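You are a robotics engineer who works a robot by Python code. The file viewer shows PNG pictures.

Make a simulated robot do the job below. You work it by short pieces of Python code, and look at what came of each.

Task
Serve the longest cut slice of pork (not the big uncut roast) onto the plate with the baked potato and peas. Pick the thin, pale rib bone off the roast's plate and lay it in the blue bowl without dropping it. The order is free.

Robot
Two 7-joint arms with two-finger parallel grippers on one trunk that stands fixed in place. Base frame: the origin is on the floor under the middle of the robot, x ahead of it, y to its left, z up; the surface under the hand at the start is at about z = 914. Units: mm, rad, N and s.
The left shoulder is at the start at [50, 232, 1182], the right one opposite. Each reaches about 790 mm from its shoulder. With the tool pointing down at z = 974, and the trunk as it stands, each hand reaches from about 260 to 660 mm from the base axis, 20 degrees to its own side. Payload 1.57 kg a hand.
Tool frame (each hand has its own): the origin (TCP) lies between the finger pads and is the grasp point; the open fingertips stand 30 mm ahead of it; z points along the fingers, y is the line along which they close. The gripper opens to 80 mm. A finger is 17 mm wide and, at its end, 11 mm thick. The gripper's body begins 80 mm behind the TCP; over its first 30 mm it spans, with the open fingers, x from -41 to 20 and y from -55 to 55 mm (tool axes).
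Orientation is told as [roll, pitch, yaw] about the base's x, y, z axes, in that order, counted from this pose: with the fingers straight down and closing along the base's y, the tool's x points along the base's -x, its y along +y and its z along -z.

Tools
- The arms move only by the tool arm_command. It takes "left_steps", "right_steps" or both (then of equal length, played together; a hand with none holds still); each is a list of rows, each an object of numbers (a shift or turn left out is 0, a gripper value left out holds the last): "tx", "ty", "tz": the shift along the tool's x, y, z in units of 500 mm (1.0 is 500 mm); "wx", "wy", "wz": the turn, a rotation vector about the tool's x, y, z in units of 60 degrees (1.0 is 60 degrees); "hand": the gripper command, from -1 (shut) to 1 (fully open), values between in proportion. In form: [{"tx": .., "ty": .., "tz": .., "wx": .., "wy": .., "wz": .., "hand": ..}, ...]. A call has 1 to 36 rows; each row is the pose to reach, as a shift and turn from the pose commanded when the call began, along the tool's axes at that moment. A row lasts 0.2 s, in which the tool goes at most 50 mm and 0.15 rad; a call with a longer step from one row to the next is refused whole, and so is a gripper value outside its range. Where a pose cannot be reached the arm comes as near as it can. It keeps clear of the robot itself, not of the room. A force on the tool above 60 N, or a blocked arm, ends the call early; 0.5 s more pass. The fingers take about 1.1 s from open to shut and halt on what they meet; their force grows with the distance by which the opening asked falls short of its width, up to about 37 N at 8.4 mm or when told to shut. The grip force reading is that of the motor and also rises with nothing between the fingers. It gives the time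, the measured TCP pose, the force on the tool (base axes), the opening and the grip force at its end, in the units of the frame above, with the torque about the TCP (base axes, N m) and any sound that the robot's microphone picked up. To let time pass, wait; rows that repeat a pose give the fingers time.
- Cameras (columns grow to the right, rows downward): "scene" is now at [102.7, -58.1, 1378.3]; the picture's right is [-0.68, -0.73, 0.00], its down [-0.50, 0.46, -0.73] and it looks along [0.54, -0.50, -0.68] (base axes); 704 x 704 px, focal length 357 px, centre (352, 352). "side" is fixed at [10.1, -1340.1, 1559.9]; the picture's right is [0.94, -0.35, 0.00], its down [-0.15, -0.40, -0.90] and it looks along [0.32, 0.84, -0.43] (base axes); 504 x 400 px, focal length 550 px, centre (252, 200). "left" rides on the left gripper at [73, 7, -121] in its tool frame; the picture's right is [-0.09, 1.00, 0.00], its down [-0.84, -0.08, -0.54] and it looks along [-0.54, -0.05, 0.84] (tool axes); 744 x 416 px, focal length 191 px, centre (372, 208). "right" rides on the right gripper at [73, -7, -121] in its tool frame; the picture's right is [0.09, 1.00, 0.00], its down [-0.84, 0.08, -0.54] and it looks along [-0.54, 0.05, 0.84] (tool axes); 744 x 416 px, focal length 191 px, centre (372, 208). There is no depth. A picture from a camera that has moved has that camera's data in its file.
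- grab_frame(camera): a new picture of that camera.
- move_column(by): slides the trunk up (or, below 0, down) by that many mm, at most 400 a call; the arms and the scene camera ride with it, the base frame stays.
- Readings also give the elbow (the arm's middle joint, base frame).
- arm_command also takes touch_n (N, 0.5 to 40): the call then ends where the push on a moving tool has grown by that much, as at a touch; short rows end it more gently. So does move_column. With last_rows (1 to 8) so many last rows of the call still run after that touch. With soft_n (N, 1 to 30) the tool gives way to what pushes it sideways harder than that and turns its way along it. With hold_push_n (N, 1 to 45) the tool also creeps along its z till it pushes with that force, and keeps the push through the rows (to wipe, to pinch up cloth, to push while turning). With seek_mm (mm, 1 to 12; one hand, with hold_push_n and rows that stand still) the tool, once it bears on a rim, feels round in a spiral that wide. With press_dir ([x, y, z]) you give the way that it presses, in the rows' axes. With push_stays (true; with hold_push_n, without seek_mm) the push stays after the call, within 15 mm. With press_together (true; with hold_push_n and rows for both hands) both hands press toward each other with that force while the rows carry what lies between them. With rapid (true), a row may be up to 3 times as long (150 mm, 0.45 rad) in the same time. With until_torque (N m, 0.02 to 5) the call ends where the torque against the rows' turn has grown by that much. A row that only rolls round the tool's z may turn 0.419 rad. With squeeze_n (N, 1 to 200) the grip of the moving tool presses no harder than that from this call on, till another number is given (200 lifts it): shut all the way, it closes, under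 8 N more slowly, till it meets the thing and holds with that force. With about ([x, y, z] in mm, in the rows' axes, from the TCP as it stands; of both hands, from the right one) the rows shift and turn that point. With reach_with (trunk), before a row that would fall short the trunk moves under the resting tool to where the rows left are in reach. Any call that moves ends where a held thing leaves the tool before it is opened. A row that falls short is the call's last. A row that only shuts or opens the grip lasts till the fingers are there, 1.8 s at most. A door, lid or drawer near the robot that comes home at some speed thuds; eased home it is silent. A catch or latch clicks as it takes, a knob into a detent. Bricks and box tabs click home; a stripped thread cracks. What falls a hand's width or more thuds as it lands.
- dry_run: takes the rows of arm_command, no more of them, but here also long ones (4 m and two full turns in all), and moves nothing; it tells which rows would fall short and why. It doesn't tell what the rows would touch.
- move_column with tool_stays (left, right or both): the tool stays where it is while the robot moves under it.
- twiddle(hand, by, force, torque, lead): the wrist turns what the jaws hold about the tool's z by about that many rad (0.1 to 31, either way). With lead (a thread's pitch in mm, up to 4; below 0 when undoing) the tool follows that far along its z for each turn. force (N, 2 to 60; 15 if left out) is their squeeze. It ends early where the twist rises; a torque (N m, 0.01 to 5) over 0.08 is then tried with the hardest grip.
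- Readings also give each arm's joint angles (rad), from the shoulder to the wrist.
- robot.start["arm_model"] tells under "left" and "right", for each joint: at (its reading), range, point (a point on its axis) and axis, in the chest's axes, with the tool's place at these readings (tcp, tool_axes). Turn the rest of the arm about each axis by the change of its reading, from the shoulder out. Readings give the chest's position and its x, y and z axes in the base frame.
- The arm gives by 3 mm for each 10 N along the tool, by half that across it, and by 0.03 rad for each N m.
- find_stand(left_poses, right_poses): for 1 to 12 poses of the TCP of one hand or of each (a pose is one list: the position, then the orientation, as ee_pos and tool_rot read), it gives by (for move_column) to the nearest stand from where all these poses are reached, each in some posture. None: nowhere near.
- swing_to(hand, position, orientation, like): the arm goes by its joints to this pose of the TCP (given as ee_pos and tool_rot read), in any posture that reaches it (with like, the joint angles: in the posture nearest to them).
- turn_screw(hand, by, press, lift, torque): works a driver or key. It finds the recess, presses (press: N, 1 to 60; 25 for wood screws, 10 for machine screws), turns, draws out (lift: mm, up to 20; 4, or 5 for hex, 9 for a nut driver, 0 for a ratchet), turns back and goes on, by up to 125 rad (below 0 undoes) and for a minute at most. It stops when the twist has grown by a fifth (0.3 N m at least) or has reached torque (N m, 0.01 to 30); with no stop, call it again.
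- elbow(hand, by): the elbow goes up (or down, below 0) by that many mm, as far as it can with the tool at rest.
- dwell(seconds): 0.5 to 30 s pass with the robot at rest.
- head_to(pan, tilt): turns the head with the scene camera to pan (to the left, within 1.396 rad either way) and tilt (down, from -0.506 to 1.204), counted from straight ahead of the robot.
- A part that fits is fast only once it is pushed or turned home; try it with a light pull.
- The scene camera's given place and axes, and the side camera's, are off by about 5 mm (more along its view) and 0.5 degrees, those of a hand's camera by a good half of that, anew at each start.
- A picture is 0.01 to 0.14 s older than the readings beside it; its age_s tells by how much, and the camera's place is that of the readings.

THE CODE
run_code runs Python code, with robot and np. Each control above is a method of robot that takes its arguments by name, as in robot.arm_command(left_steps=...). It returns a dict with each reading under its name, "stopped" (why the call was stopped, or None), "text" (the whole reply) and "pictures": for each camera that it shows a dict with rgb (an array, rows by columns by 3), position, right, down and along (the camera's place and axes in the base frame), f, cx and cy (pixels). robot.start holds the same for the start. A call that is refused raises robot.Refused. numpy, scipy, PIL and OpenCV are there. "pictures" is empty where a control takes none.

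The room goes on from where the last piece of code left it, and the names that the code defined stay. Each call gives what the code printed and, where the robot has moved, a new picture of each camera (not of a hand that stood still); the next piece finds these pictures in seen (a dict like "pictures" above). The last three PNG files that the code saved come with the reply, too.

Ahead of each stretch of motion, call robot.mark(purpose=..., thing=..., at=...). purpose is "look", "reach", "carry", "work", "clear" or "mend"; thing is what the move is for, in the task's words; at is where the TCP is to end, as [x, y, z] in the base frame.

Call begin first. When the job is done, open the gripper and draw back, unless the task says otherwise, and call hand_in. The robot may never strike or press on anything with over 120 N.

Request:
begin()

```text
The code runs in /workdir/runs/start0.
clock: 0.0
left_ee_pos: [283.8, -29.9, 1292.2]
left_tool_rot: [-0.001, 0.001, 0.002]
left_force: [-0.1, -0.1, 0.8]
left_torque: [-0.01, -0.03, 0.02]
left_finger_gap: 80.0
left_grasp_force: 0.1
left_joint angles: [2.3, 0.056, -1.286, 1.367, -0.862, 1.955, -1.576]
left_elbow: [267.5, 230.0, 1385.3]
right_ee_pos: [310.8, -477.2, 1289.6]
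right_tool_rot: [-0.002, 0.001, 0.001]
right_force: [-0.4, -0.1, 0.1]
right_torque: [-0.01, 0.01, 0.0]
right_finger_gap: 79.8
right_grasp_force: 0.0
right_joint angles: [2.234, -0.091, 1.257, 1.344, 0.944, 2.011, 1.634]
right_elbow: [278.5, -224.5, 1368.8]
trunk travel left (down, up): [-350.0, 93.0]
chest position: [-0.6, -0.1, 1180.8]
chest axes: [[1.0, 0.0, 0.0], [0.0, 1.0, 0.0], [0.0, 0.0, 1.0]]
head pan, tilt: [-0.747, 0.749]
at 0 s; pictures: scene, right, left, side
```

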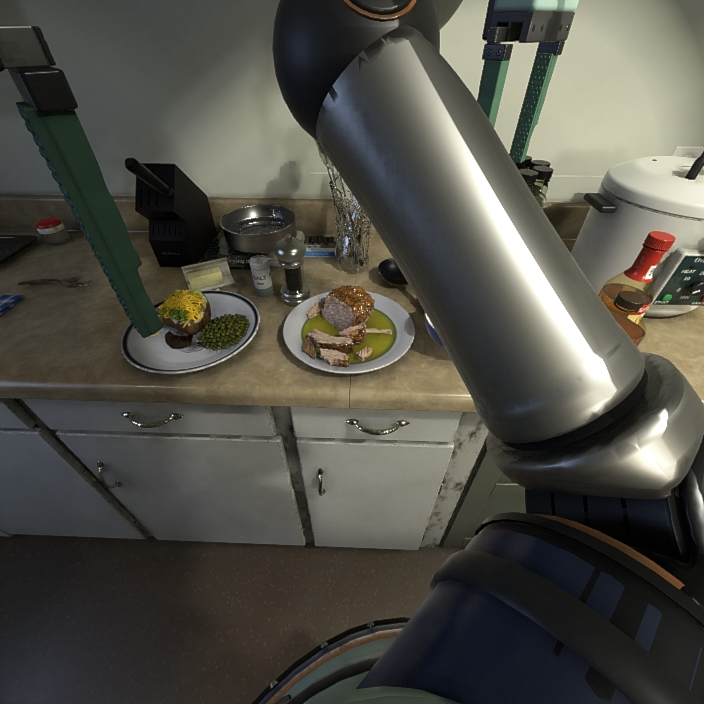

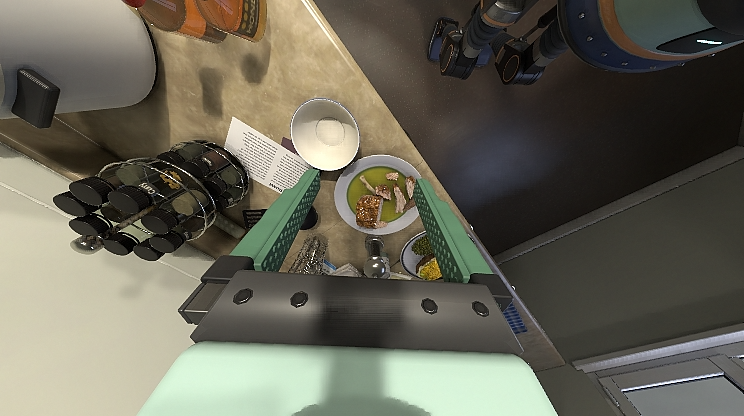

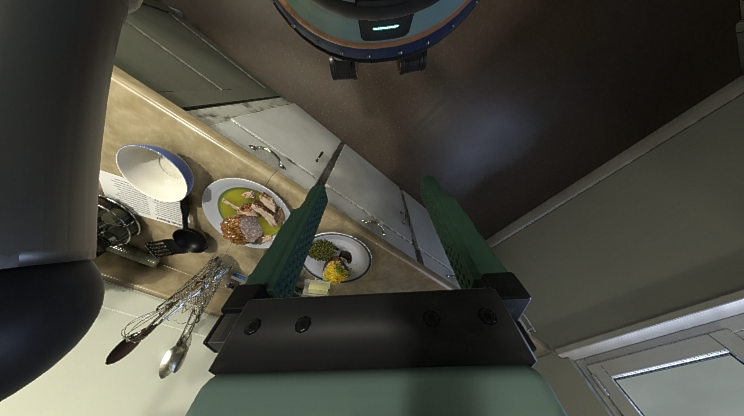

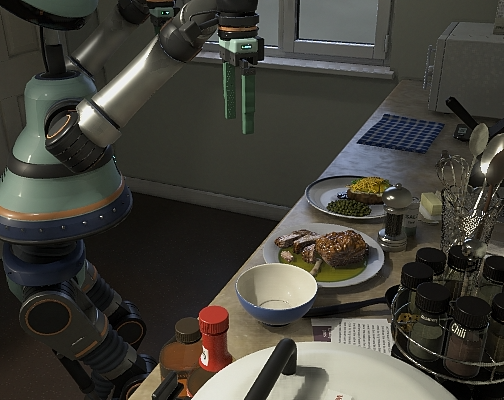

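```python
from PIL import Image
import cv2
S=robot.start
print(S.keys())
P=S['pictures']
for k,v in P.items():
    print(k,{a:(np.round(b,4) if a!='rgb' else b.shape) for a,b in v.items()})
def crop(pic,x0,y0,x1,y1,s,name):
    im=Image.fromarray(pic['rgb'][y0:y1,x0:x1]).resize(((x1-x0)*s,(y1-y0)*s),Image.BICUBIC)
    im.save(name)
crop(P['scene'],270,270,430,390,7,'a.png')
crop(P['right'],320,140,440,250,9,'b.png')
crop(P['side'],225,165,415,335,6,'c.png')
print(S['arm_model'])
```

```text
dict_keys(['stopped', 'text', 'clock', 'left_ee_pos', 'left_tool_rot', 'left_force', 'left_torque', 'left_finger_gap', 'left_grasp_force', 'left_joint angles', 'left_elbow', 'right_ee_pos', 'right_tool_rot', 'right_force', 'right_torque', 'right_finger_gap', 'right_grasp_force', 'right_joint angles', 'right_elbow', 'trunk travel left (down, up)', 'chest position', 'chest axes', 'head pan, tilt', 'pictures', 'arm_model'])
scene {'position': array([ 102.7,  -58.1, 1378.3]), 'right': array([-0.68  , -0.7332,  0.    ]), 'down': array([-0.4993,  0.4631, -0.7322]), 'along': array([ 0.5369, -0.4979, -0.681 ]), 'f': np.float64(357.4), 'cx': np.float64(352.0), 'cy': np.float64(352.0), 'age_s': np.float64(0.037), 'rgb': (704, 704, 3)}
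right {'position': array([ 237.4, -484.7, 1411.6]), 'right': array([-0.0907,  0.9958, -0.003 ]), 'down': array([0.8363, 0.0779, 0.5427]), 'along': array([ 0.5406,  0.0466, -0.84  ]), 'f': np.float64(191.1), 'cx': np.float64(372.0), 'cy': np.float64(208.0), 'age_s': np.float64(0.027), 'rgb': (416, 744, 3)}
left {'position': array([ 210.2,  -22.2, 1413.9]), 'right': array([ 0.089 ,  0.9961, -0.0019]), 'down': array([ 0.8385, -0.0739,  0.5399]), 'along': array([ 0.5376, -0.0496, -0.8417]), 'f': np.float64(191.1), 'cx': np.float64(372.0), 'cy': np.float64(208.0), 'age_s': np.float64(0.047), 'rgb': (416, 744, 3)}
side {'position': array([   10.1, -1340.1,  1559.9]), 'right': array([ 0.9355, -0.3534,  0.    ]), 'down': array([-0.1528, -0.4045, -0.9017]), 'along': array([ 0.3186,  0.8435, -0.4324]), 'f': np.float64(549.5), 'cx': np.float64(252.0), 'cy': np.float64(200.0), 'age_s': np.float64(0.082), 'rgb': (400, 504, 3)}
{'left': {'at': [2.30122, 0.05655, -1.28543, 1.36677, -0.86219, 1.95425, -1.57603], 'range': [[-1.15192, 2.96706], [-0.40143, 2.56563], [-2.56563, 2.56563], [0.03491, 2.51327], [-2.86234, 2.86234], [-2.00713, 2.00713], [-3.00197, 3.00197]], 'point': [[50.0, 167.7, 0.0], [50.0, 232.1, 0.0], [115.7, 237.1, 58.9], [266.1, 229.6, 201.1], [281.8, 150.1, 247.4], [283.1, -29.5, 320.2], [283.0, -29.6, 265.2]], 'axis': [[0.0, -1.0, 0.0], [-0.6672, 0.0, 0.7449], [-0.7437, -0.0566, -0.6661], [0.6521, -0.281, -0.7042], [-0.0064, 0.9267, -0.3757], [1.0, 0.0066, -0.0008], [0.0008, 0.0018, 1.0]], 'slides': [False, False, False, False, False, False, False], 'tcp': [282.9, -29.9, 110.2], 'tool_axes': [[-1.0, -0.0014, 0.0008], [-0.0014, 1.0, -0.0018], [-0.0008, -0.0018, -1.0]]}, 'right': {'at': [2.23332, -0.09006, 1.25594, 1.34408, 0.94475, 2.00992, 1.63363], 'range': [[-1.15192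, 2.96706], [-0.40143, 2.56563], [-2.56563, 2.56563], [0.03491, 2.51327], [-2.86234, 2.86234], [-2.00713, 2.00713], [-3.00197, 3.00197]], 'point': [[50.0, -167.7, 0.0], [50.0, -232.1, 0.0], [119.4, -224.2, 54.1], [278.8, -224.6, 186.3], [299.8, -300.9, 235.9], [310.8, -475.8, 318.6], [310.8, -475.9, 263.6]], 'axis': [[0.0, -1.0, 0.0], [0.6151, 0.0, -0.7885], [0.7853, 0.0899, 0.6126], [0.6068, -0.3084, -0.7326], [0.0567, -0.9026, 0.4268], [0.998, 0.0628, 0.0004], [0.0005, -0.0018, -1.0]], 'slides': [False, False, False, False, False, False, False], 'tcp': [310.9, -476.2, 108.6], 'tool_axes': [[-1.0, 0.0, -0.0005], [0.0, 1.0, -0.0018], [0.0005, -0.0018, -1.0]]}}
at 0 s; pictures: a.png, b.png, c.png
```

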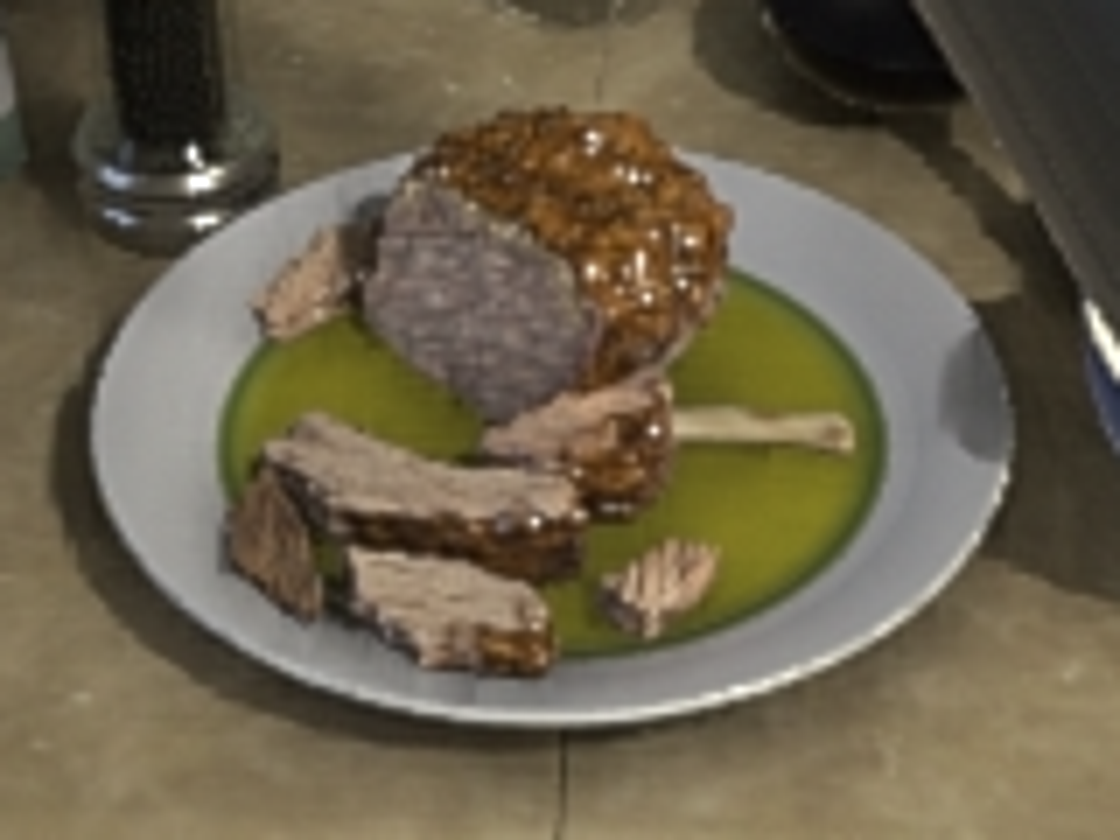

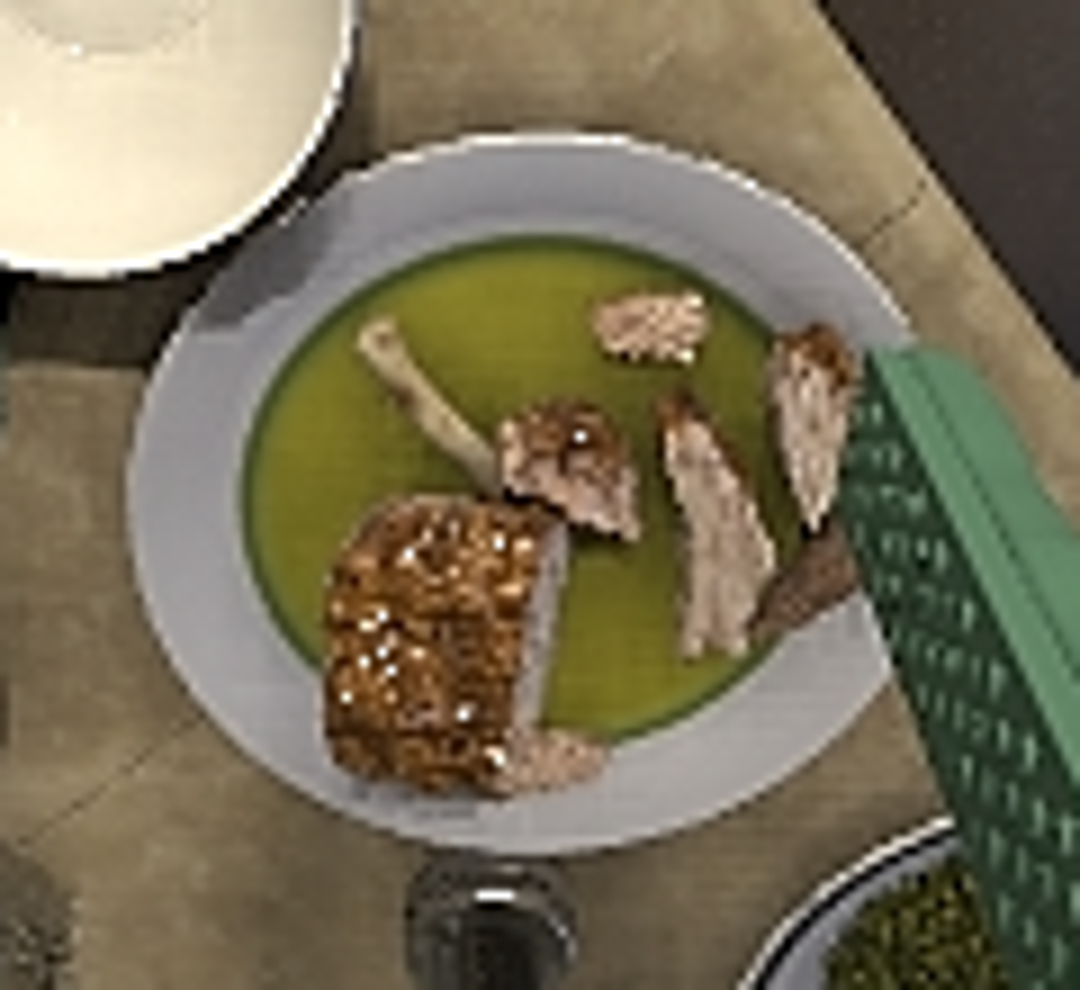

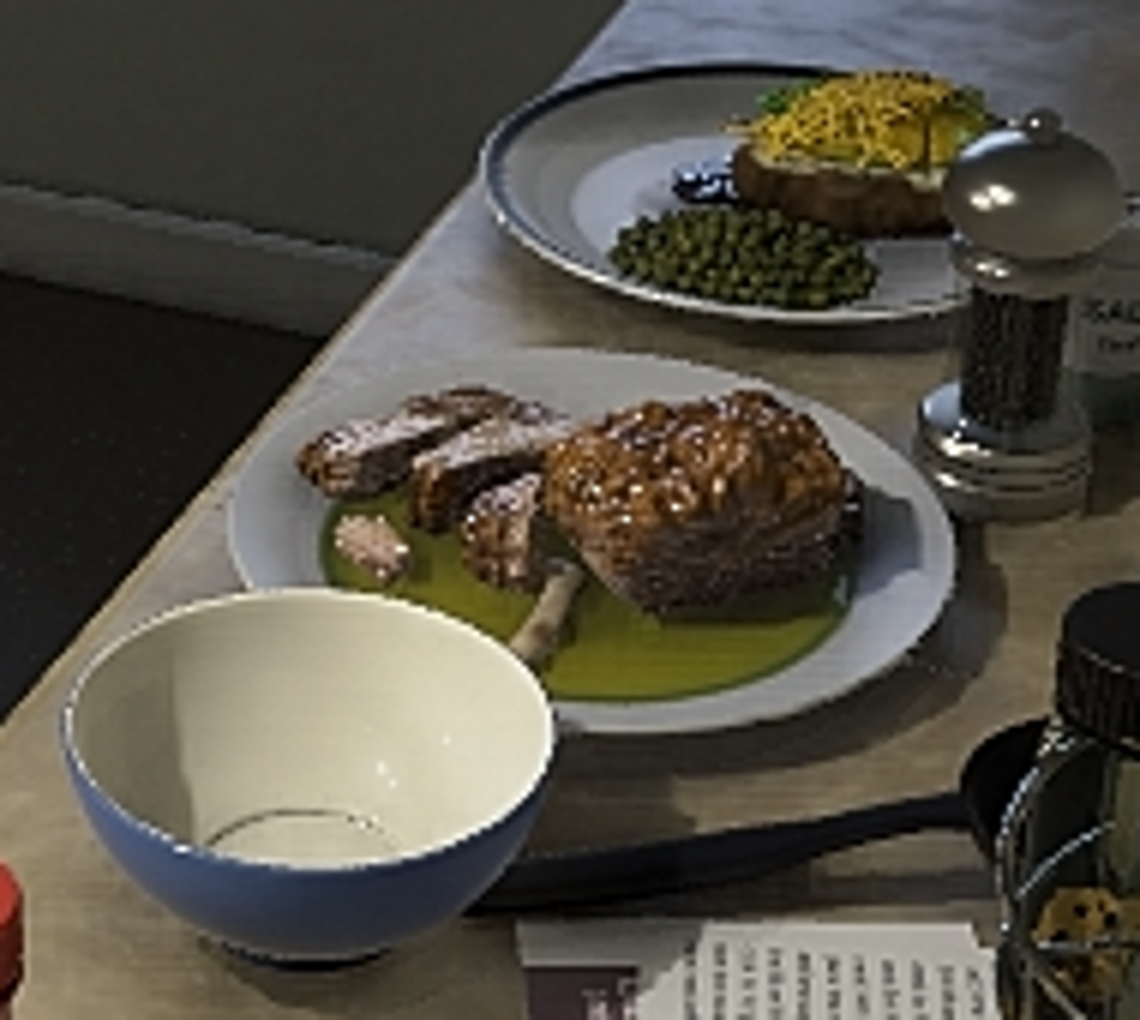

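```python
def ray(pic,u,v):
    d=pic['along']+pic['right']*(u-pic['cx'])/pic['f']+pic['down']*(v-pic['cy'])/pic['f']
    return np.array(pic['position'],float),d/np.linalg.norm(d)
def onz(pic,u,v,z):
    o,d=ray(pic,u,v); return o+d*(z-o[2])/d[2]
def proj(pic,p):
    q=np.array(p,float)-pic['position']; w=q@pic['along']
    return np.array([pic['cx']+pic['f']*(q@pic['right'])/w,pic['cy']+pic['f']*(q@pic['down'])/w])
def tri(obs):
    A=np.zeros((3,3));b=np.zeros(3)
    for pic,u,v in obs:
        o,d=ray(pic,u,v);M=np.eye(3)-np.outer(d,d);A+=M;b+=M@o
    p=np.linalg.solve(A,b)
    return np.round(p,1),[np.round(proj(pic,p)-[u,v],1) for pic,u,v in obs]
a=lambda x,y:(P['scene'],270+x/7,270+y/7)
b=lambda x,y:(P['right'],320+x/9,140+y/9)
c=lambda x,y:(P['side'],225+x/6,165+y/6)
print('bone end',tri([a(840,432),b(378,335)]))
print('small bit',tri([a(662,580),b(652,325),c(372,540)]))
print('slice near end',tri([a(565,500),b(680,415),c(430,465)]))
print('slice far end',tri([a(295,430),b(715,650)]))
crop(P['left'],190,165,380,300,6,'a.png')
crop(P['scene'],110,270,280,390,7,'b.png')
crop(P['right'],270,80,380,190,8,'c.png')
```

```text
bone end (array([ 458.3, -494. ,  915.3]), [array([0.4, 0.3]), array([0.1, 0.4])])
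small bit (array([ 442.3, -407. ,  929.5]), [array([ 0.9, -2.2]), array([1.7, 0.9]), array([-0.8,  2.4])])
slice near end (array([ 466.9, -396.4,  947.8]), [array([ 1.5, -2.1]), array([1.7, 2.4]), array([-1.9,  3.2])])
slice far end (array([ 558.1, -372.3,  924.9]), [array([-0.1, -0. ]), array([-0. , -0.1])])
at 0 s; pictures: a.png, b.png, c.png
```

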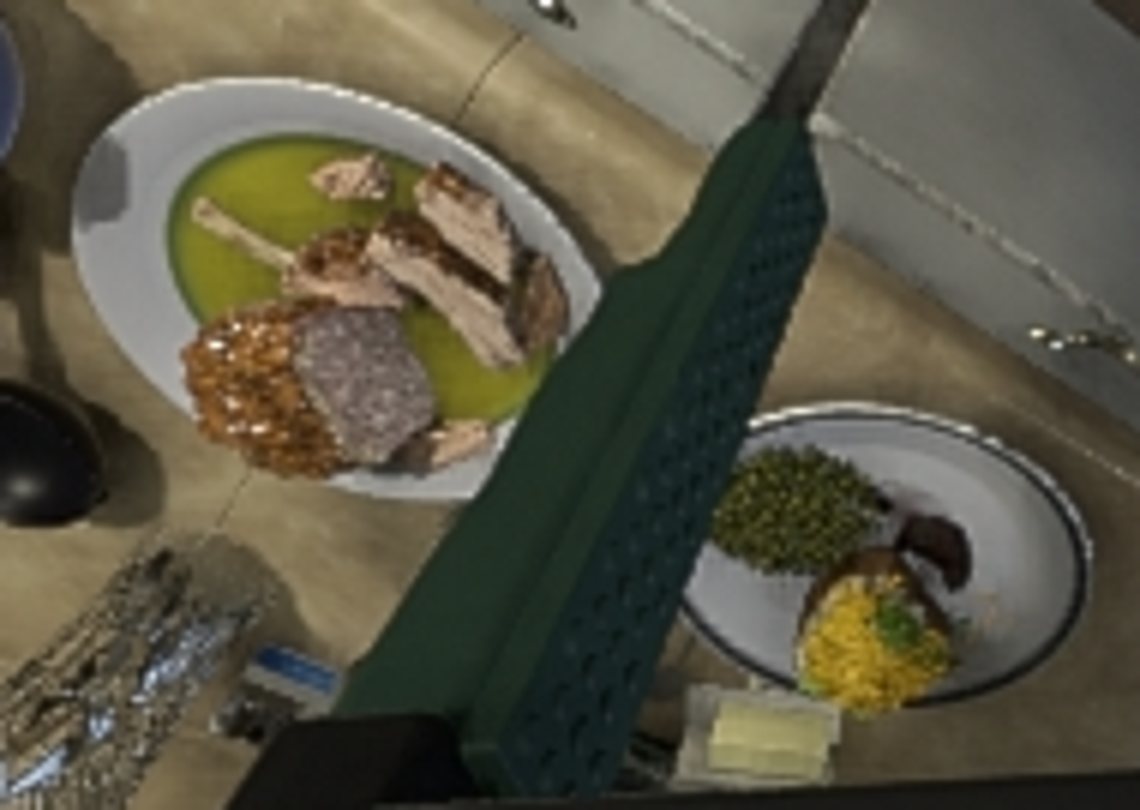

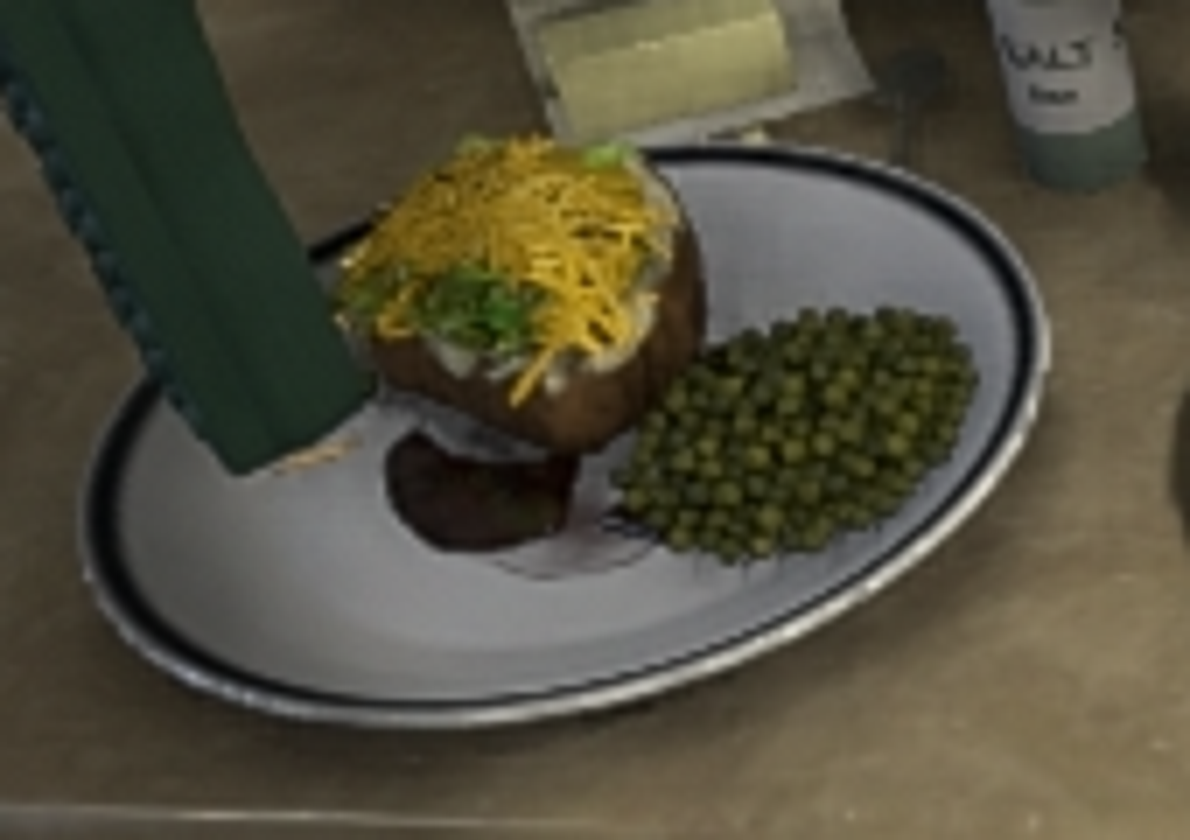

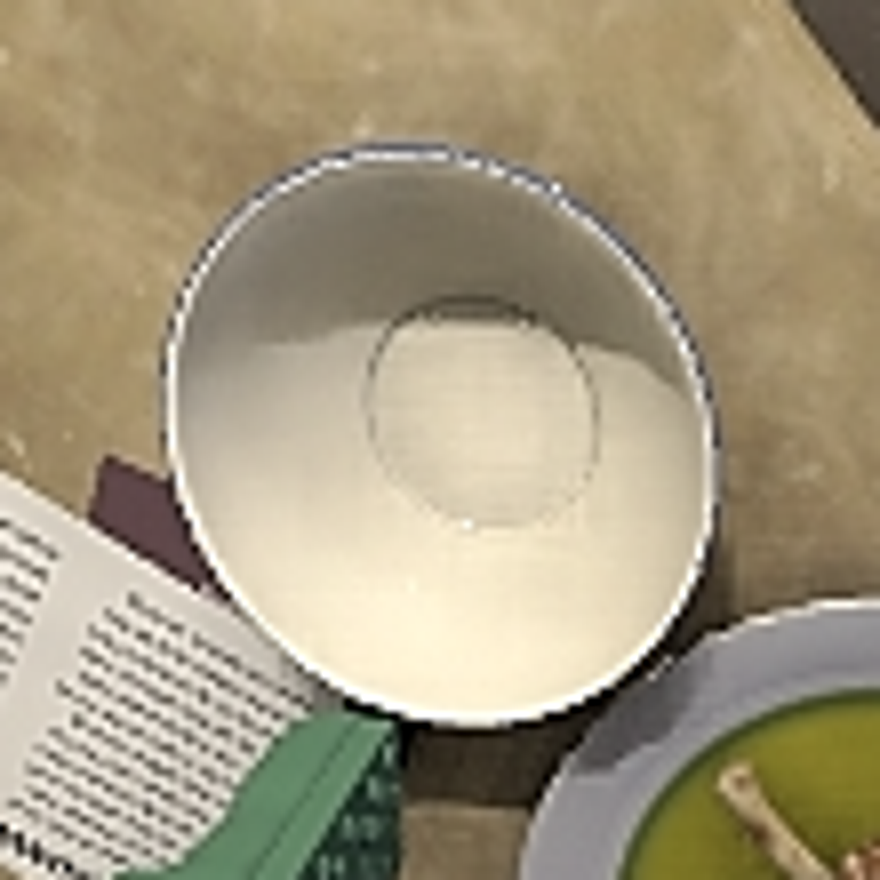

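```python
from scipy.optimize import least_squares
l=lambda x,y:(P['left'],190+x/6,165+y/6)
s2=lambda x,y:(P['scene'],110+x/7,270+y/7)
r2=lambda x,y:(P['right'],270+x/8,80+y/8)
def fitcirc(obs,x0):
    def res(p):
        return [np.hypot(*(onz(pic,u,v,p[2])[:2]-p[:2]))-p[3] for pic,u,v in obs]
    r=least_squares(res,x0); return np.round(r.x,1),np.round(r.fun,1)
print('roast plate',fitcirc([a(90,430),a(560,728),a(1015,440),a(300,672),a(850,645),a(850,210),a(250,222),
  b(128,490),b(560,132),b(540,855),b(250,750),b(820,215),b(820,740),
  l(72,220),l(250,77),l(520,190),l(430,498),l(130,350),
  c(228,520),c(560,349),c(957,550),c(660,735),c(870,675)],[500,-430,935,125]))
print('potato plate',fitcirc([s2(80,540),s2(420,728),s2(1050,360),s2(800,640),s2(760,145),s2(200,690),
  l(860,402),l(1093,570),l(1020,685),l(700,635),l(1000,440),c(480,175),c(720,60),c(840,325),c(600,283)],[700,-200,935,125]))
print('bowl',fitcirc([r2(163,390),r2(410,143),r2(720,460),r2(480,728),r2(620,235),r2(250,610),r2(660,640),
  c(60,725),c(310,588),c(557,730),c(310,872),c(150,835),c(480,825)],[380,-600,990,75]))
print('bone end',tri([a(840,432),b(378,335),l(203,210)]))
print('bone inner',tri([b(495,470),l(290,262),c(565,575)]))
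print('small bit',tri([a(662,580),b(652,325),c(372,540),l(352,178)]))
print('slice far end',tri([a(295,430),b(715,650),l(505,365)]))
print('slice near end',tri([a(565,490),b(680,425),l(378,245)]))
def ortho(pic,z,x0,x1,y0,y1,s=4,grid=20):
    # up = +x, left = +y
    H=int((x1-x0)*s);W=int((y1-y0)*s)
    X=x1-(np.arange(H)+.5)/s;Y=y1-(np.arange(W)+.5)/s
    XX,YY=np.meshgrid(X,Y,indexing='ij')
    q=np.stack([XX,YY,np.full_like(XX,z)],-1)-pic['position']
    w=q@pic['along'];u=pic['cx']+pic['f']*(q@pic['right'])/w-.5;v=pic['cy']+pic['f']*(q@pic['down'])/w-.5
    im=cv2.remap(pic['rgb'],u.astype('f4'),v.astype('f4'),cv2.INTER_CUBIC)
    im=np.ascontiguousarray(im)
    for x in range(int(np.ceil(x0/grid)*grid),int(x1),grid):
        for y in range(int(np.ceil(y0/grid)*grid),int(y1),grid):
            cv2.circle(im,(int((y1-y)*s),int((x1-x)*s)),2,(0,255,255),-1)
        cv2.putText(im,str(x),(2,int((x1-x)*s)+4),0,.45,(255,255,0),1)
    for y in range(int(np.ceil(y0/grid)*grid),int(y1),grid):
        cv2.putText(im,str(y),(int((y1-y)*s)-18,12),0,.45,(255,255,0),1)
    return im
Image.fromarray(ortho(P['right'],940,380,660,-570,-290)).save('a.png')
Image.fromarray(ortho(P['scene'],940,380,660,-570,-290)).save('b.png')
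Image.fromarray(ortho(P['scene'],925,540,850,-350,-40,s=3.5)).save('c.png')
```

```text
roast plate (array([ 513.9, -430.6,  936.7,  130.1]), array([-1. ,  4.9,  0.3,  1. ,  0.4, -5.8, -9.2,  8.5,  2.7,  1.1,  4.9,
       -0.5, -9.6, -2.1, -1.1, -2.5,  0.7, -3.9, -4. , 11.8,  6.6, -1.6,
       -1.5]))
potato plate (array([ 721.3, -198.7,  940.2,  130.4]), array([-8.1,  2.6,  5.2,  8.6, -7.8, -1.2, -0.9, -0.4,  4.4, -1.8, -0.8,
       -9.5,  9.3,  4.9, -4.6]))
bowl (array([ 342.9, -575.6,  989.4,   73.8]), array([-0.3,  1.6, -0.4, -0.7,  1.4, -2.8, -1.9, -1.7,  1.1,  4.2,  1.2,
       -0.9, -0.7]))
bone end (array([ 458.9, -494.1,  915.7]), [array([ 0.3, -0. ]), array([0. , 0.6]), array([-0. , -0.5])])
bone inner (array([ 492.1, -454.4,  932.7]), [array([0., 0.]), array([-0.1,  2.1]), array([-2.5,  1.8])])
small bit (array([ 443.3, -405.8,  927.8]), [array([ 0. , -1.5]), array([2., 1.]), array([-0.6,  2.7]), array([-1.1, -0. ])])
slice far end (array([ 560. , -372.3,  924.6]), [array([-0.7, -0.4]), array([-0.1,  0.4]), array([-0.2, -0.8])])
slice near end (array([ 473.1, -399. ,  938.1]), [array([0.3, 1.1]), array([0.1, 1.6]), array([-0.7, -0.8])])
at 0 s; pictures: a.png, b.png, c.png
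```

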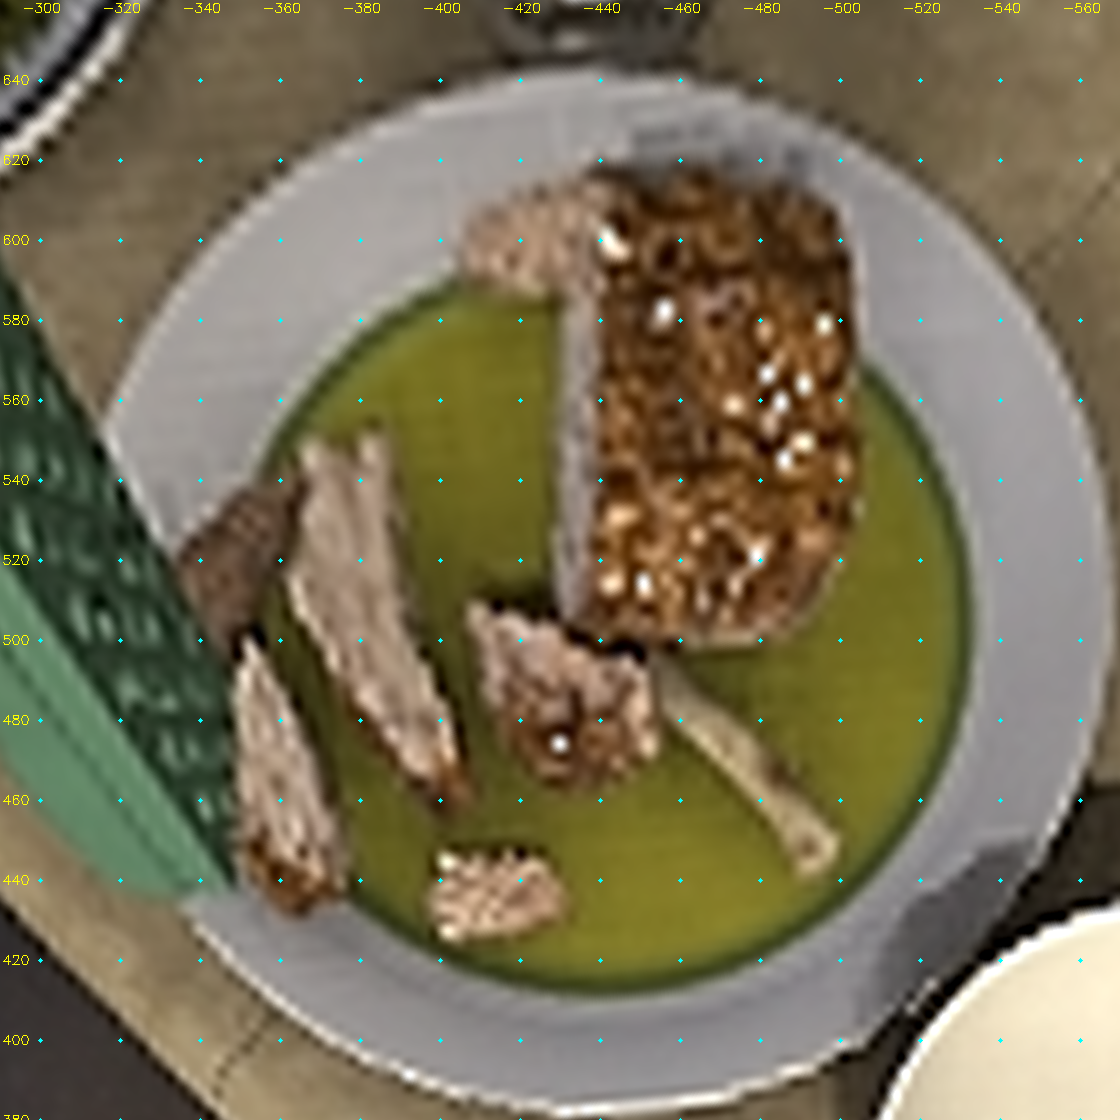

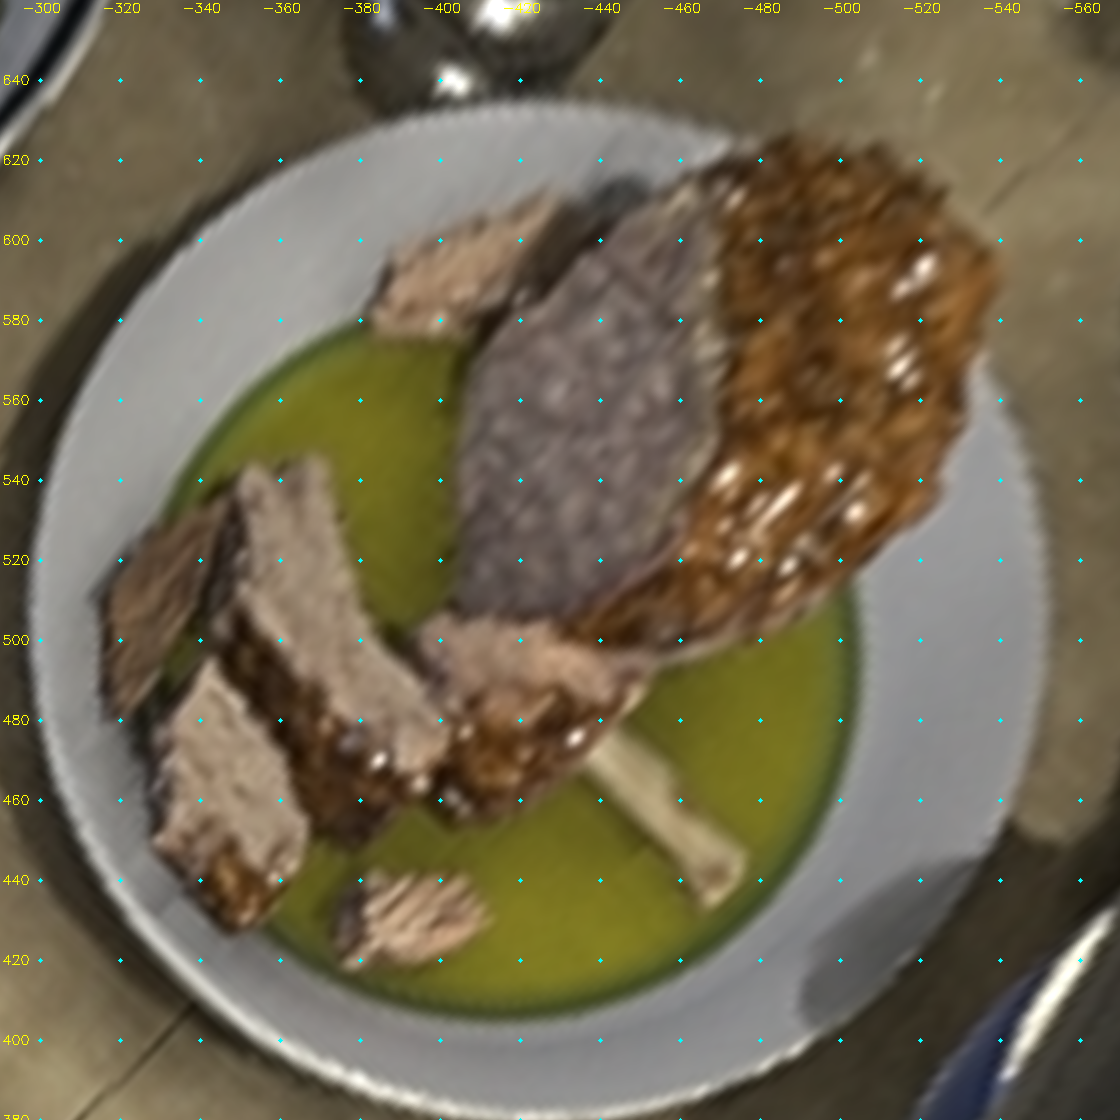

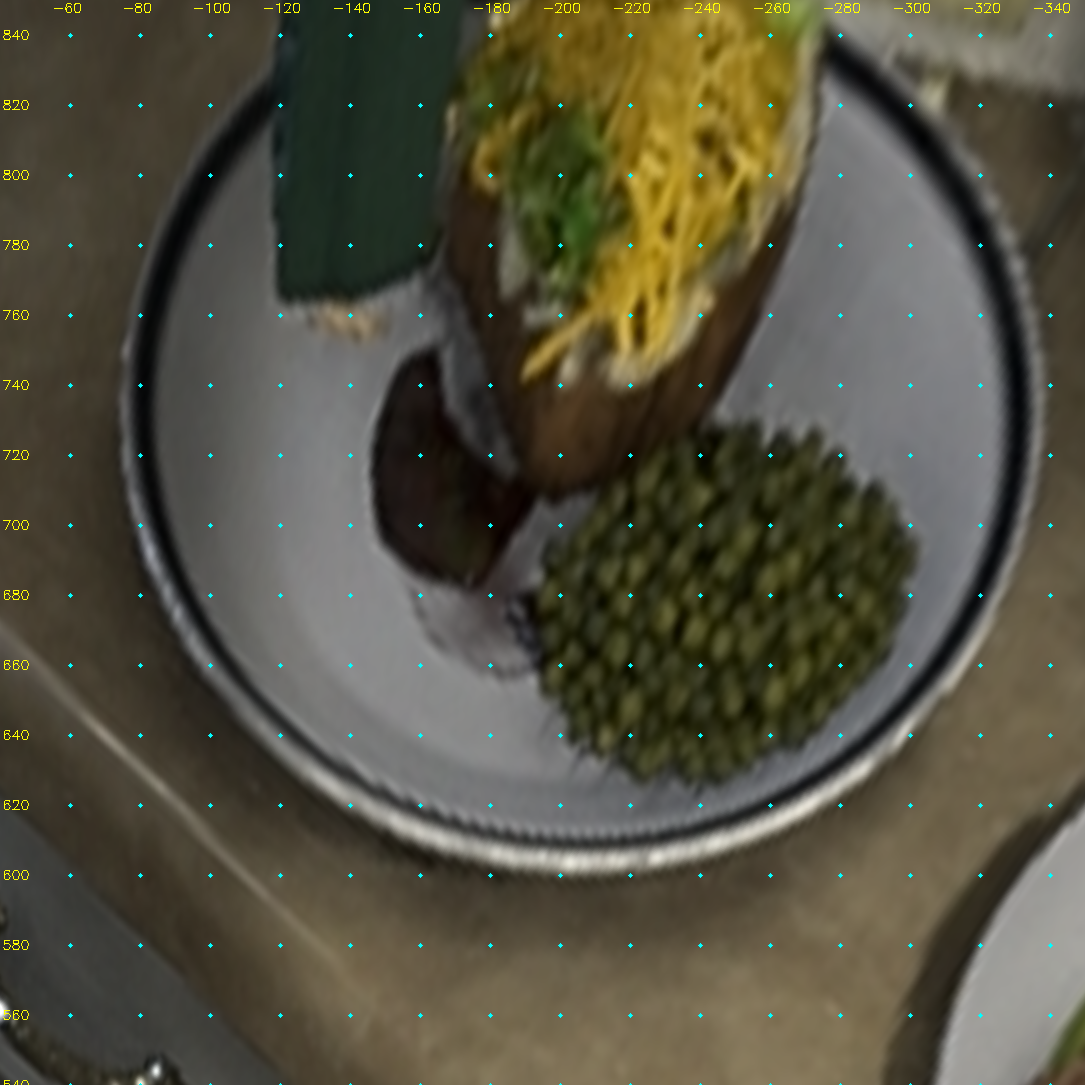

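```python
from scipy.spatial.transform import Rotation as Rot, Slerp
R0=np.diag([-1.,1,-1])
def Rm(rpy): return Rot.from_euler('xyz',rpy).as_matrix()@R0
def rpy_of(R): return Rot.from_matrix(R@R0).as_euler('xyz')
D=np.deg2rad
st=S
def cur(): return np.array(st['right_ee_pos'],float),Rm(st['right_tool_rot'])
def g2h(gap): return float(np.clip(gap/40-1,-1,1))
def row(p0,Rr0,p,R,gap=None):
    t=Rr0.T@(np.array(p,float)-p0)/500; w=Rot.from_matrix(Rr0.T@R).as_rotvec()/D(60)
    r=dict(tx=t[0],ty=t[1],tz=t[2],wx=w[0],wy=w[1],wz=w[2])
    if gap is not None: r['hand']=g2h(gap)
    return {k:float(v) for k,v in r.items()}
def dry(poses):
    p0,Rr0=cur()
    return robot.dry_run(right_steps=[row(p0,Rr0,p,Rm(D(np.array(o,float)))) for p,o in poses])['text']
print(dry([([470,-480,1040],[0,0,44]),([472,-477,950],[0,0,44]),([470,-480,1050],[0,0,44]),([343,-576,1050],[0,0,44]),([343,-576,960],[0,0,44]),([343,-576,1050],[0,0,44])]))
for pit in (-15,-20,-25,-30):
  for yaw in (-30,0,20):
    print(pit,yaw,dry([([490,-385,1040],[0,pit,20]),([495,-385,950],[0,pit,20]),([490,-385,1040],[0,pit,20]),([685+30*np.sin(D(pit)),-140,1020],[0,pit,yaw]),([685+30*np.sin(D(pit)),-140,955],[0,pit,yaw])]))
print(Rm([0,D(-20),0]))
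```

```text
every row is in reach
-15 -30 right hand would fall short: row 4, 5 (row 4: the arm would meet the other arm; short by 187.0 mm and 0.541 rad; no clear posture reaches the last pose from here; it does with the tool turned by [0.436, -0.262, 0.14] rad about the base axes; with reach_with the robot looks for a place from which the rows are in reach)
-15 0 right hand would fall short: row 4, 5 (row 4: the arm would meet the other arm; short by 120.0 mm and 0.14 rad; another posture of the arm reaches the last pose; with reach_with the robot looks for a place from which the rows are in reach)
-15 20 right hand would fall short: row 4 (row 4: the arm is stretched; short by 3.0 mm and 0.0 rad; another posture of the arm reaches the last pose; with reach_with the robot looks for a place from which the rows are in reach)
-20 -30 right hand would fall short: row 4, 5 (row 4: the arm would meet the other arm; short by 205.0 mm and 0.593 rad; another posture of the arm reaches the last pose; with reach_with the robot looks for a place from which the rows are in reach)
-20 0 right hand would fall short: row 4, 5 (row 4: the arm would meet the other arm; short by 153.0 mm and 0.175 rad; another posture of the arm reaches the last pose; with reach_with the robot looks for a place from which the rows are in reach)
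-20 20 right hand would fall short: row 4, 5 (row 4: the arm would meet the other arm; short by 107.0 mm and 0.0 rad; another posture of the arm reaches the last pose; with reach_with the robot looks for a place from which the rows are in reach)
-25 -30 right hand would fall short: row 4, 5 (row 4: the arm would meet the other arm; short by 206.0 mm and 0.593 rad; another posture of the arm reaches the last pose; with reach_with the robot looks for a place from which the rows are in reach)
-25 0 right hand would fall short: row 4, 5 (row 4: the arm would meet the other arm; short by 171.0 mm and 0.209 rad; another posture of the arm reaches the last pose; with reach_with the robot looks for a place from which the rows are in reach)
-25 20 right hand would fall short: row 4, 5 (row 4: the arm would meet the other arm; short by 132.0 mm and 0.0 rad; another posture of the arm reaches the last pose; with reach_with the robot looks for a place from which the rows are in reach)
-30 -30 right hand would fall short: row 4, 5 (row 4: the arm would meet the robot's body; short by 202.0 mm and 0.593 rad; another posture of the arm reaches the last pose; with reach_with the robot looks for a place from which the rows are in reach)
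-30 0 right hand would fall short: row 4, 5 (row 4: the arm would meet the robot's body; short by 173.0 mm and 0.209 rad; another posture of the arm reaches the last pose; with reach_with the robot looks for a place from which the rows are in reach)
-30 20 right hand would fall short: row 4, 5 (row 4: the arm would meet the other arm; short by 140.0 mm and 0.0 rad; another posture of the arm reaches the last pose; with reach_with the robot looks for a place from which the rows are in reach)
[[-0.93969262  0.          0.34202014]
 [ 0.          1.          0.        ]
 [-0.34202014  0.         -0.93969262]]
at 0 s; pictures: scene, side
```

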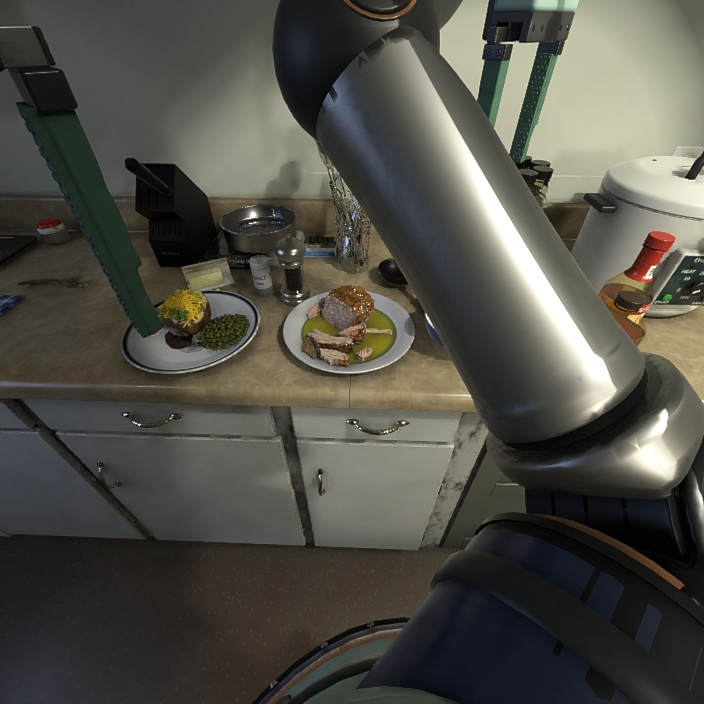

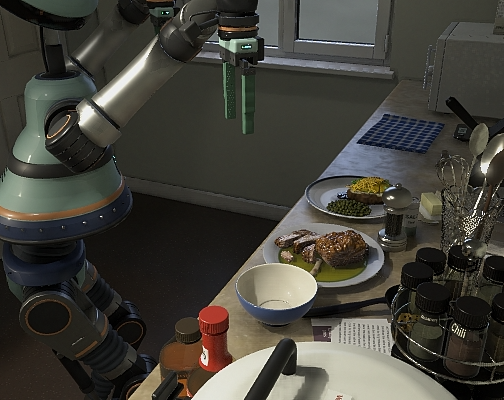

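```python
pre=[([470,-480,1040],[0,0,44]),([472,-477,950],[0,0,44]),([470,-480,1050],[0,0,44]),([343,-576,1050],[0,0,44]),([343,-576,960],[0,0,44]),([343,-576,1050],[0,0,44])]
def place_pose(tip,pit,yaw,roll=0,up=0):
    R=Rm(D(np.array([roll,pit,yaw],float)));return (np.array(tip,float)-30*R[:,2]+[0,0,up],[roll,pit,yaw])
for pit in (-10,-15,-20,-25):
  for yaw in (25,35,45):
    print(pit,yaw,dry(pre+[place_pose([500,-383,925],pit,20,up=100),place_pose([500,-383,925],pit,20),place_pose([500,-383,925],pit,20,up=70),place_pose([680,-150,925],pit,yaw,up=60),place_pose([680,-150,925],pit,yaw)])[:230])
```

```text
-10 25 right hand would fall short: row 10, 11 (row 10: the arm is stretched; short by 26.0 mm and 0.0 rad; no clear posture reaches the last pose from here; it does with the tool turned by [0.227, -0.471, 0.0] rad about the base axes; w
-10 35 right hand would fall short: row 10, 11 (row 10: the arm is stretched; short by 30.0 mm and 0.017 rad; no clear posture reaches the last pose from here; it does with the tool turned by [0.297, -0.436, 0.0] rad about the base axes;
-10 45 right hand would fall short: row 10, 11 (row 10: the arm is stretched; short by 36.0 mm and 0.052 rad; no clear posture reaches the last pose from here; it does with the tool turned by [0.367, -0.367, 0.0] rad about the base axes;
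-15 25 every row is in reach
-15 35 right hand would fall short: row 10, 11 (row 10: the arm is stretched; short by 3.0 mm and 0.0 rad; another posture of the arm reaches the last pose; with reach_with the robot looks for a place from which the rows are in reach)
-15 45 right hand would fall short: row 10, 11 (row 10: the arm is stretched; short by 12.0 mm and 0.017 rad; no clear posture reaches the last pose from here; it does with the tool turned by [0.0, -0.262, -0.052] rad about the base axes
-20 25 every row is in reach
-20 35 every row is in reach
-20 45 every row is in reach
-25 25 right hand would fall short: row 10, 11 (row 10: the arm would meet the other arm; short by 87.0 mm and 0.035 rad; another posture of the arm reaches the last pose; with reach_with the robot looks for a place from which the rows a
-25 35 every row is in reach
-25 45 every row is in reach
at 0 s; pictures: scene, side
```

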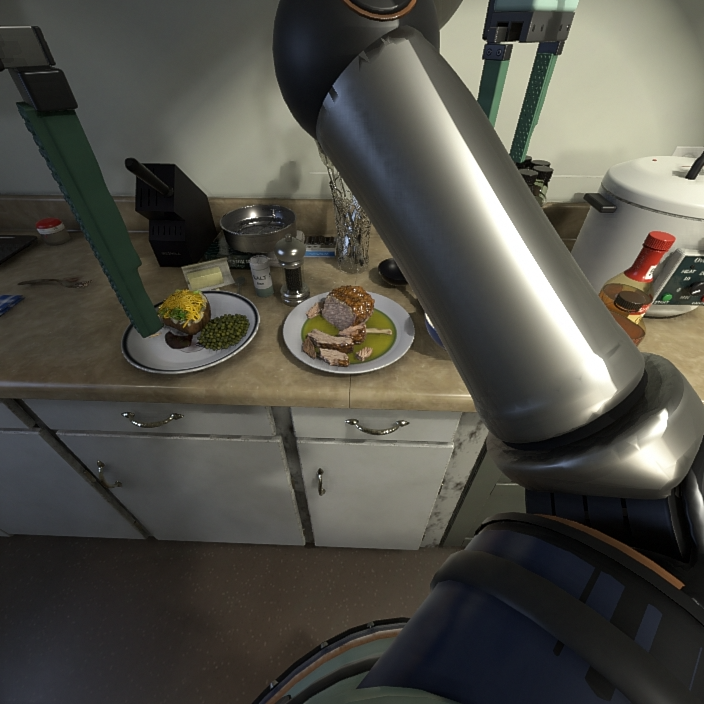

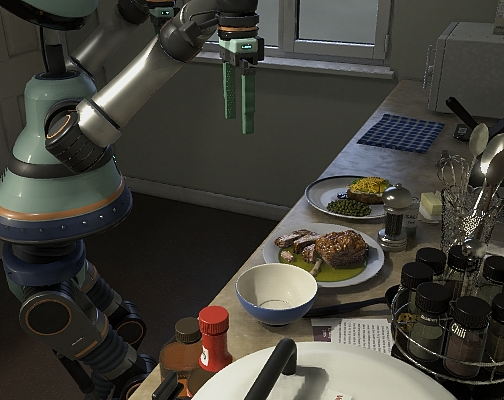

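```python
from scipy.interpolate import CubicSpline, PchipInterpolator
def plan(wps,gap=None,vmax=40.,wmax=0.12,nmin=3,hold=0,gap0=None,gspan=(0,1),start=None):
    """wps: list of (pos, rpy deg); smooth eased path through them"""
    p0,Rr0=cur() if start is None else start
    ps=[p0]+[np.array(p,float) for p,o in wps]
    Rs=[Rr0]+[Rm(D(np.array(o,float))) for p,o in wps]
    rv=np.array([Rot.from_matrix(Rr0.T@R).as_rotvec() for R in Rs])
    seg=[max(np.linalg.norm(ps[i+1]-ps[i])/vmax,np.linalg.norm(rv[i+1]-rv[i])/wmax,1e-3) for i in range(len(ps)-1)]
    s=np.r_[0,np.cumsum(seg)]
    f=PchipInterpolator(s,np.c_[np.array(ps),rv])
    ss=np.linspace(0,s[-1],600);Q=f(ss)
    c=np.maximum(np.linalg.norm(np.diff(Q[:,:3],axis=0),axis=1)/vmax,np.linalg.norm(np.diff(Q[:,3:],axis=0),axis=1)/wmax)+1e-9
    C=np.r_[0,np.cumsum(c)];L=C[-1]
    n=max(nmin,int(np.ceil(L+2)))
    v=np.minimum(1,np.minimum((np.arange(n)+.7)/2.4,(n-np.arange(n)-.5)/2.6));u=np.cumsum(v)/v.sum()
    rows=[];poses=[]
    g0=st['right_finger_gap'] if gap0 is None else gap0
    for k,x in enumerate(u):
        q=f(np.interp(x*L,C,ss));R=Rr0@Rot.from_rotvec(q[3:]).as_matrix()
        g=None if gap is None else g0+(gap-g0)*float(np.clip(((k+1)/n-gspan[0])/(gspan[1]-gspan[0]),0,1))
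        rows.append(row(p0,Rr0,q[:3],R,g));poses.append(q[:3])
    rows+= [dict(rows[-1]) for _ in range(hold)]
    return rows,np.round(np.array(poses),1)
def show(r):
    for k in ('stopped','clock','right_ee_pos','right_tool_rot','right_force','right_torque','right_finger_gap','right_grasp_force','right_joint angles','right_elbow','chest position'):
        print(k,r.get(k))
    print(np.round(np.rad2deg(r['right_tool_rot']),1))
    print([t for t in r['text'].split('\n') if not t.startswith(('left_','right_','chest','head','trunk','clock'))])
H=[]
def run(rows,**kw):
    global st
    r=robot.arm_command(right_steps=rows,**kw);st=r;H.append(r);show(r);return r
rows,ps=plan([([472,-478,1020],[0,0,42])],gap=34)
print(len(rows),robot.dry_run(right_steps=rows)['text'])
robot.mark(purpose='reach',thing='rib bone',at=[472,-478,951])
r=run(rows)
crop(r['pictures']['right'],250,90,500,290,5,'a.png')
```

```text
10 every row is in reach
stopped None
clock 2.4
right_ee_pos [473.2, -476.8, 1020.2]
right_tool_rot [0.002, 0.001, 0.732]
right_force [-0.2, 0.3, -0.2]
right_torque [0.0, -0.01, 0.01]
right_finger_gap 33.7
right_grasp_force 0.1
right_joint angles [1.861, -0.075, 1.834, 1.262, 1.218, 1.44, 1.285]
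right_elbow [334.8, -232.8, 1261.6]
chest position [-0.6, -0.2, 1181.1]
[ 0.1  0.1 41.9]
["right joints allow a turn about the tool's z of: [1.745, -4.538]"]
Traceback (most recent call last):
  File "code6", line 38, in <module>
    crop(r['pictures']['right'],250,90,500,290,5,'a.png')
         ~~~~~~~~~~~~~^^^^^^^^^
KeyError: 'right'
at 2 s; pictures: scene, right, side
```

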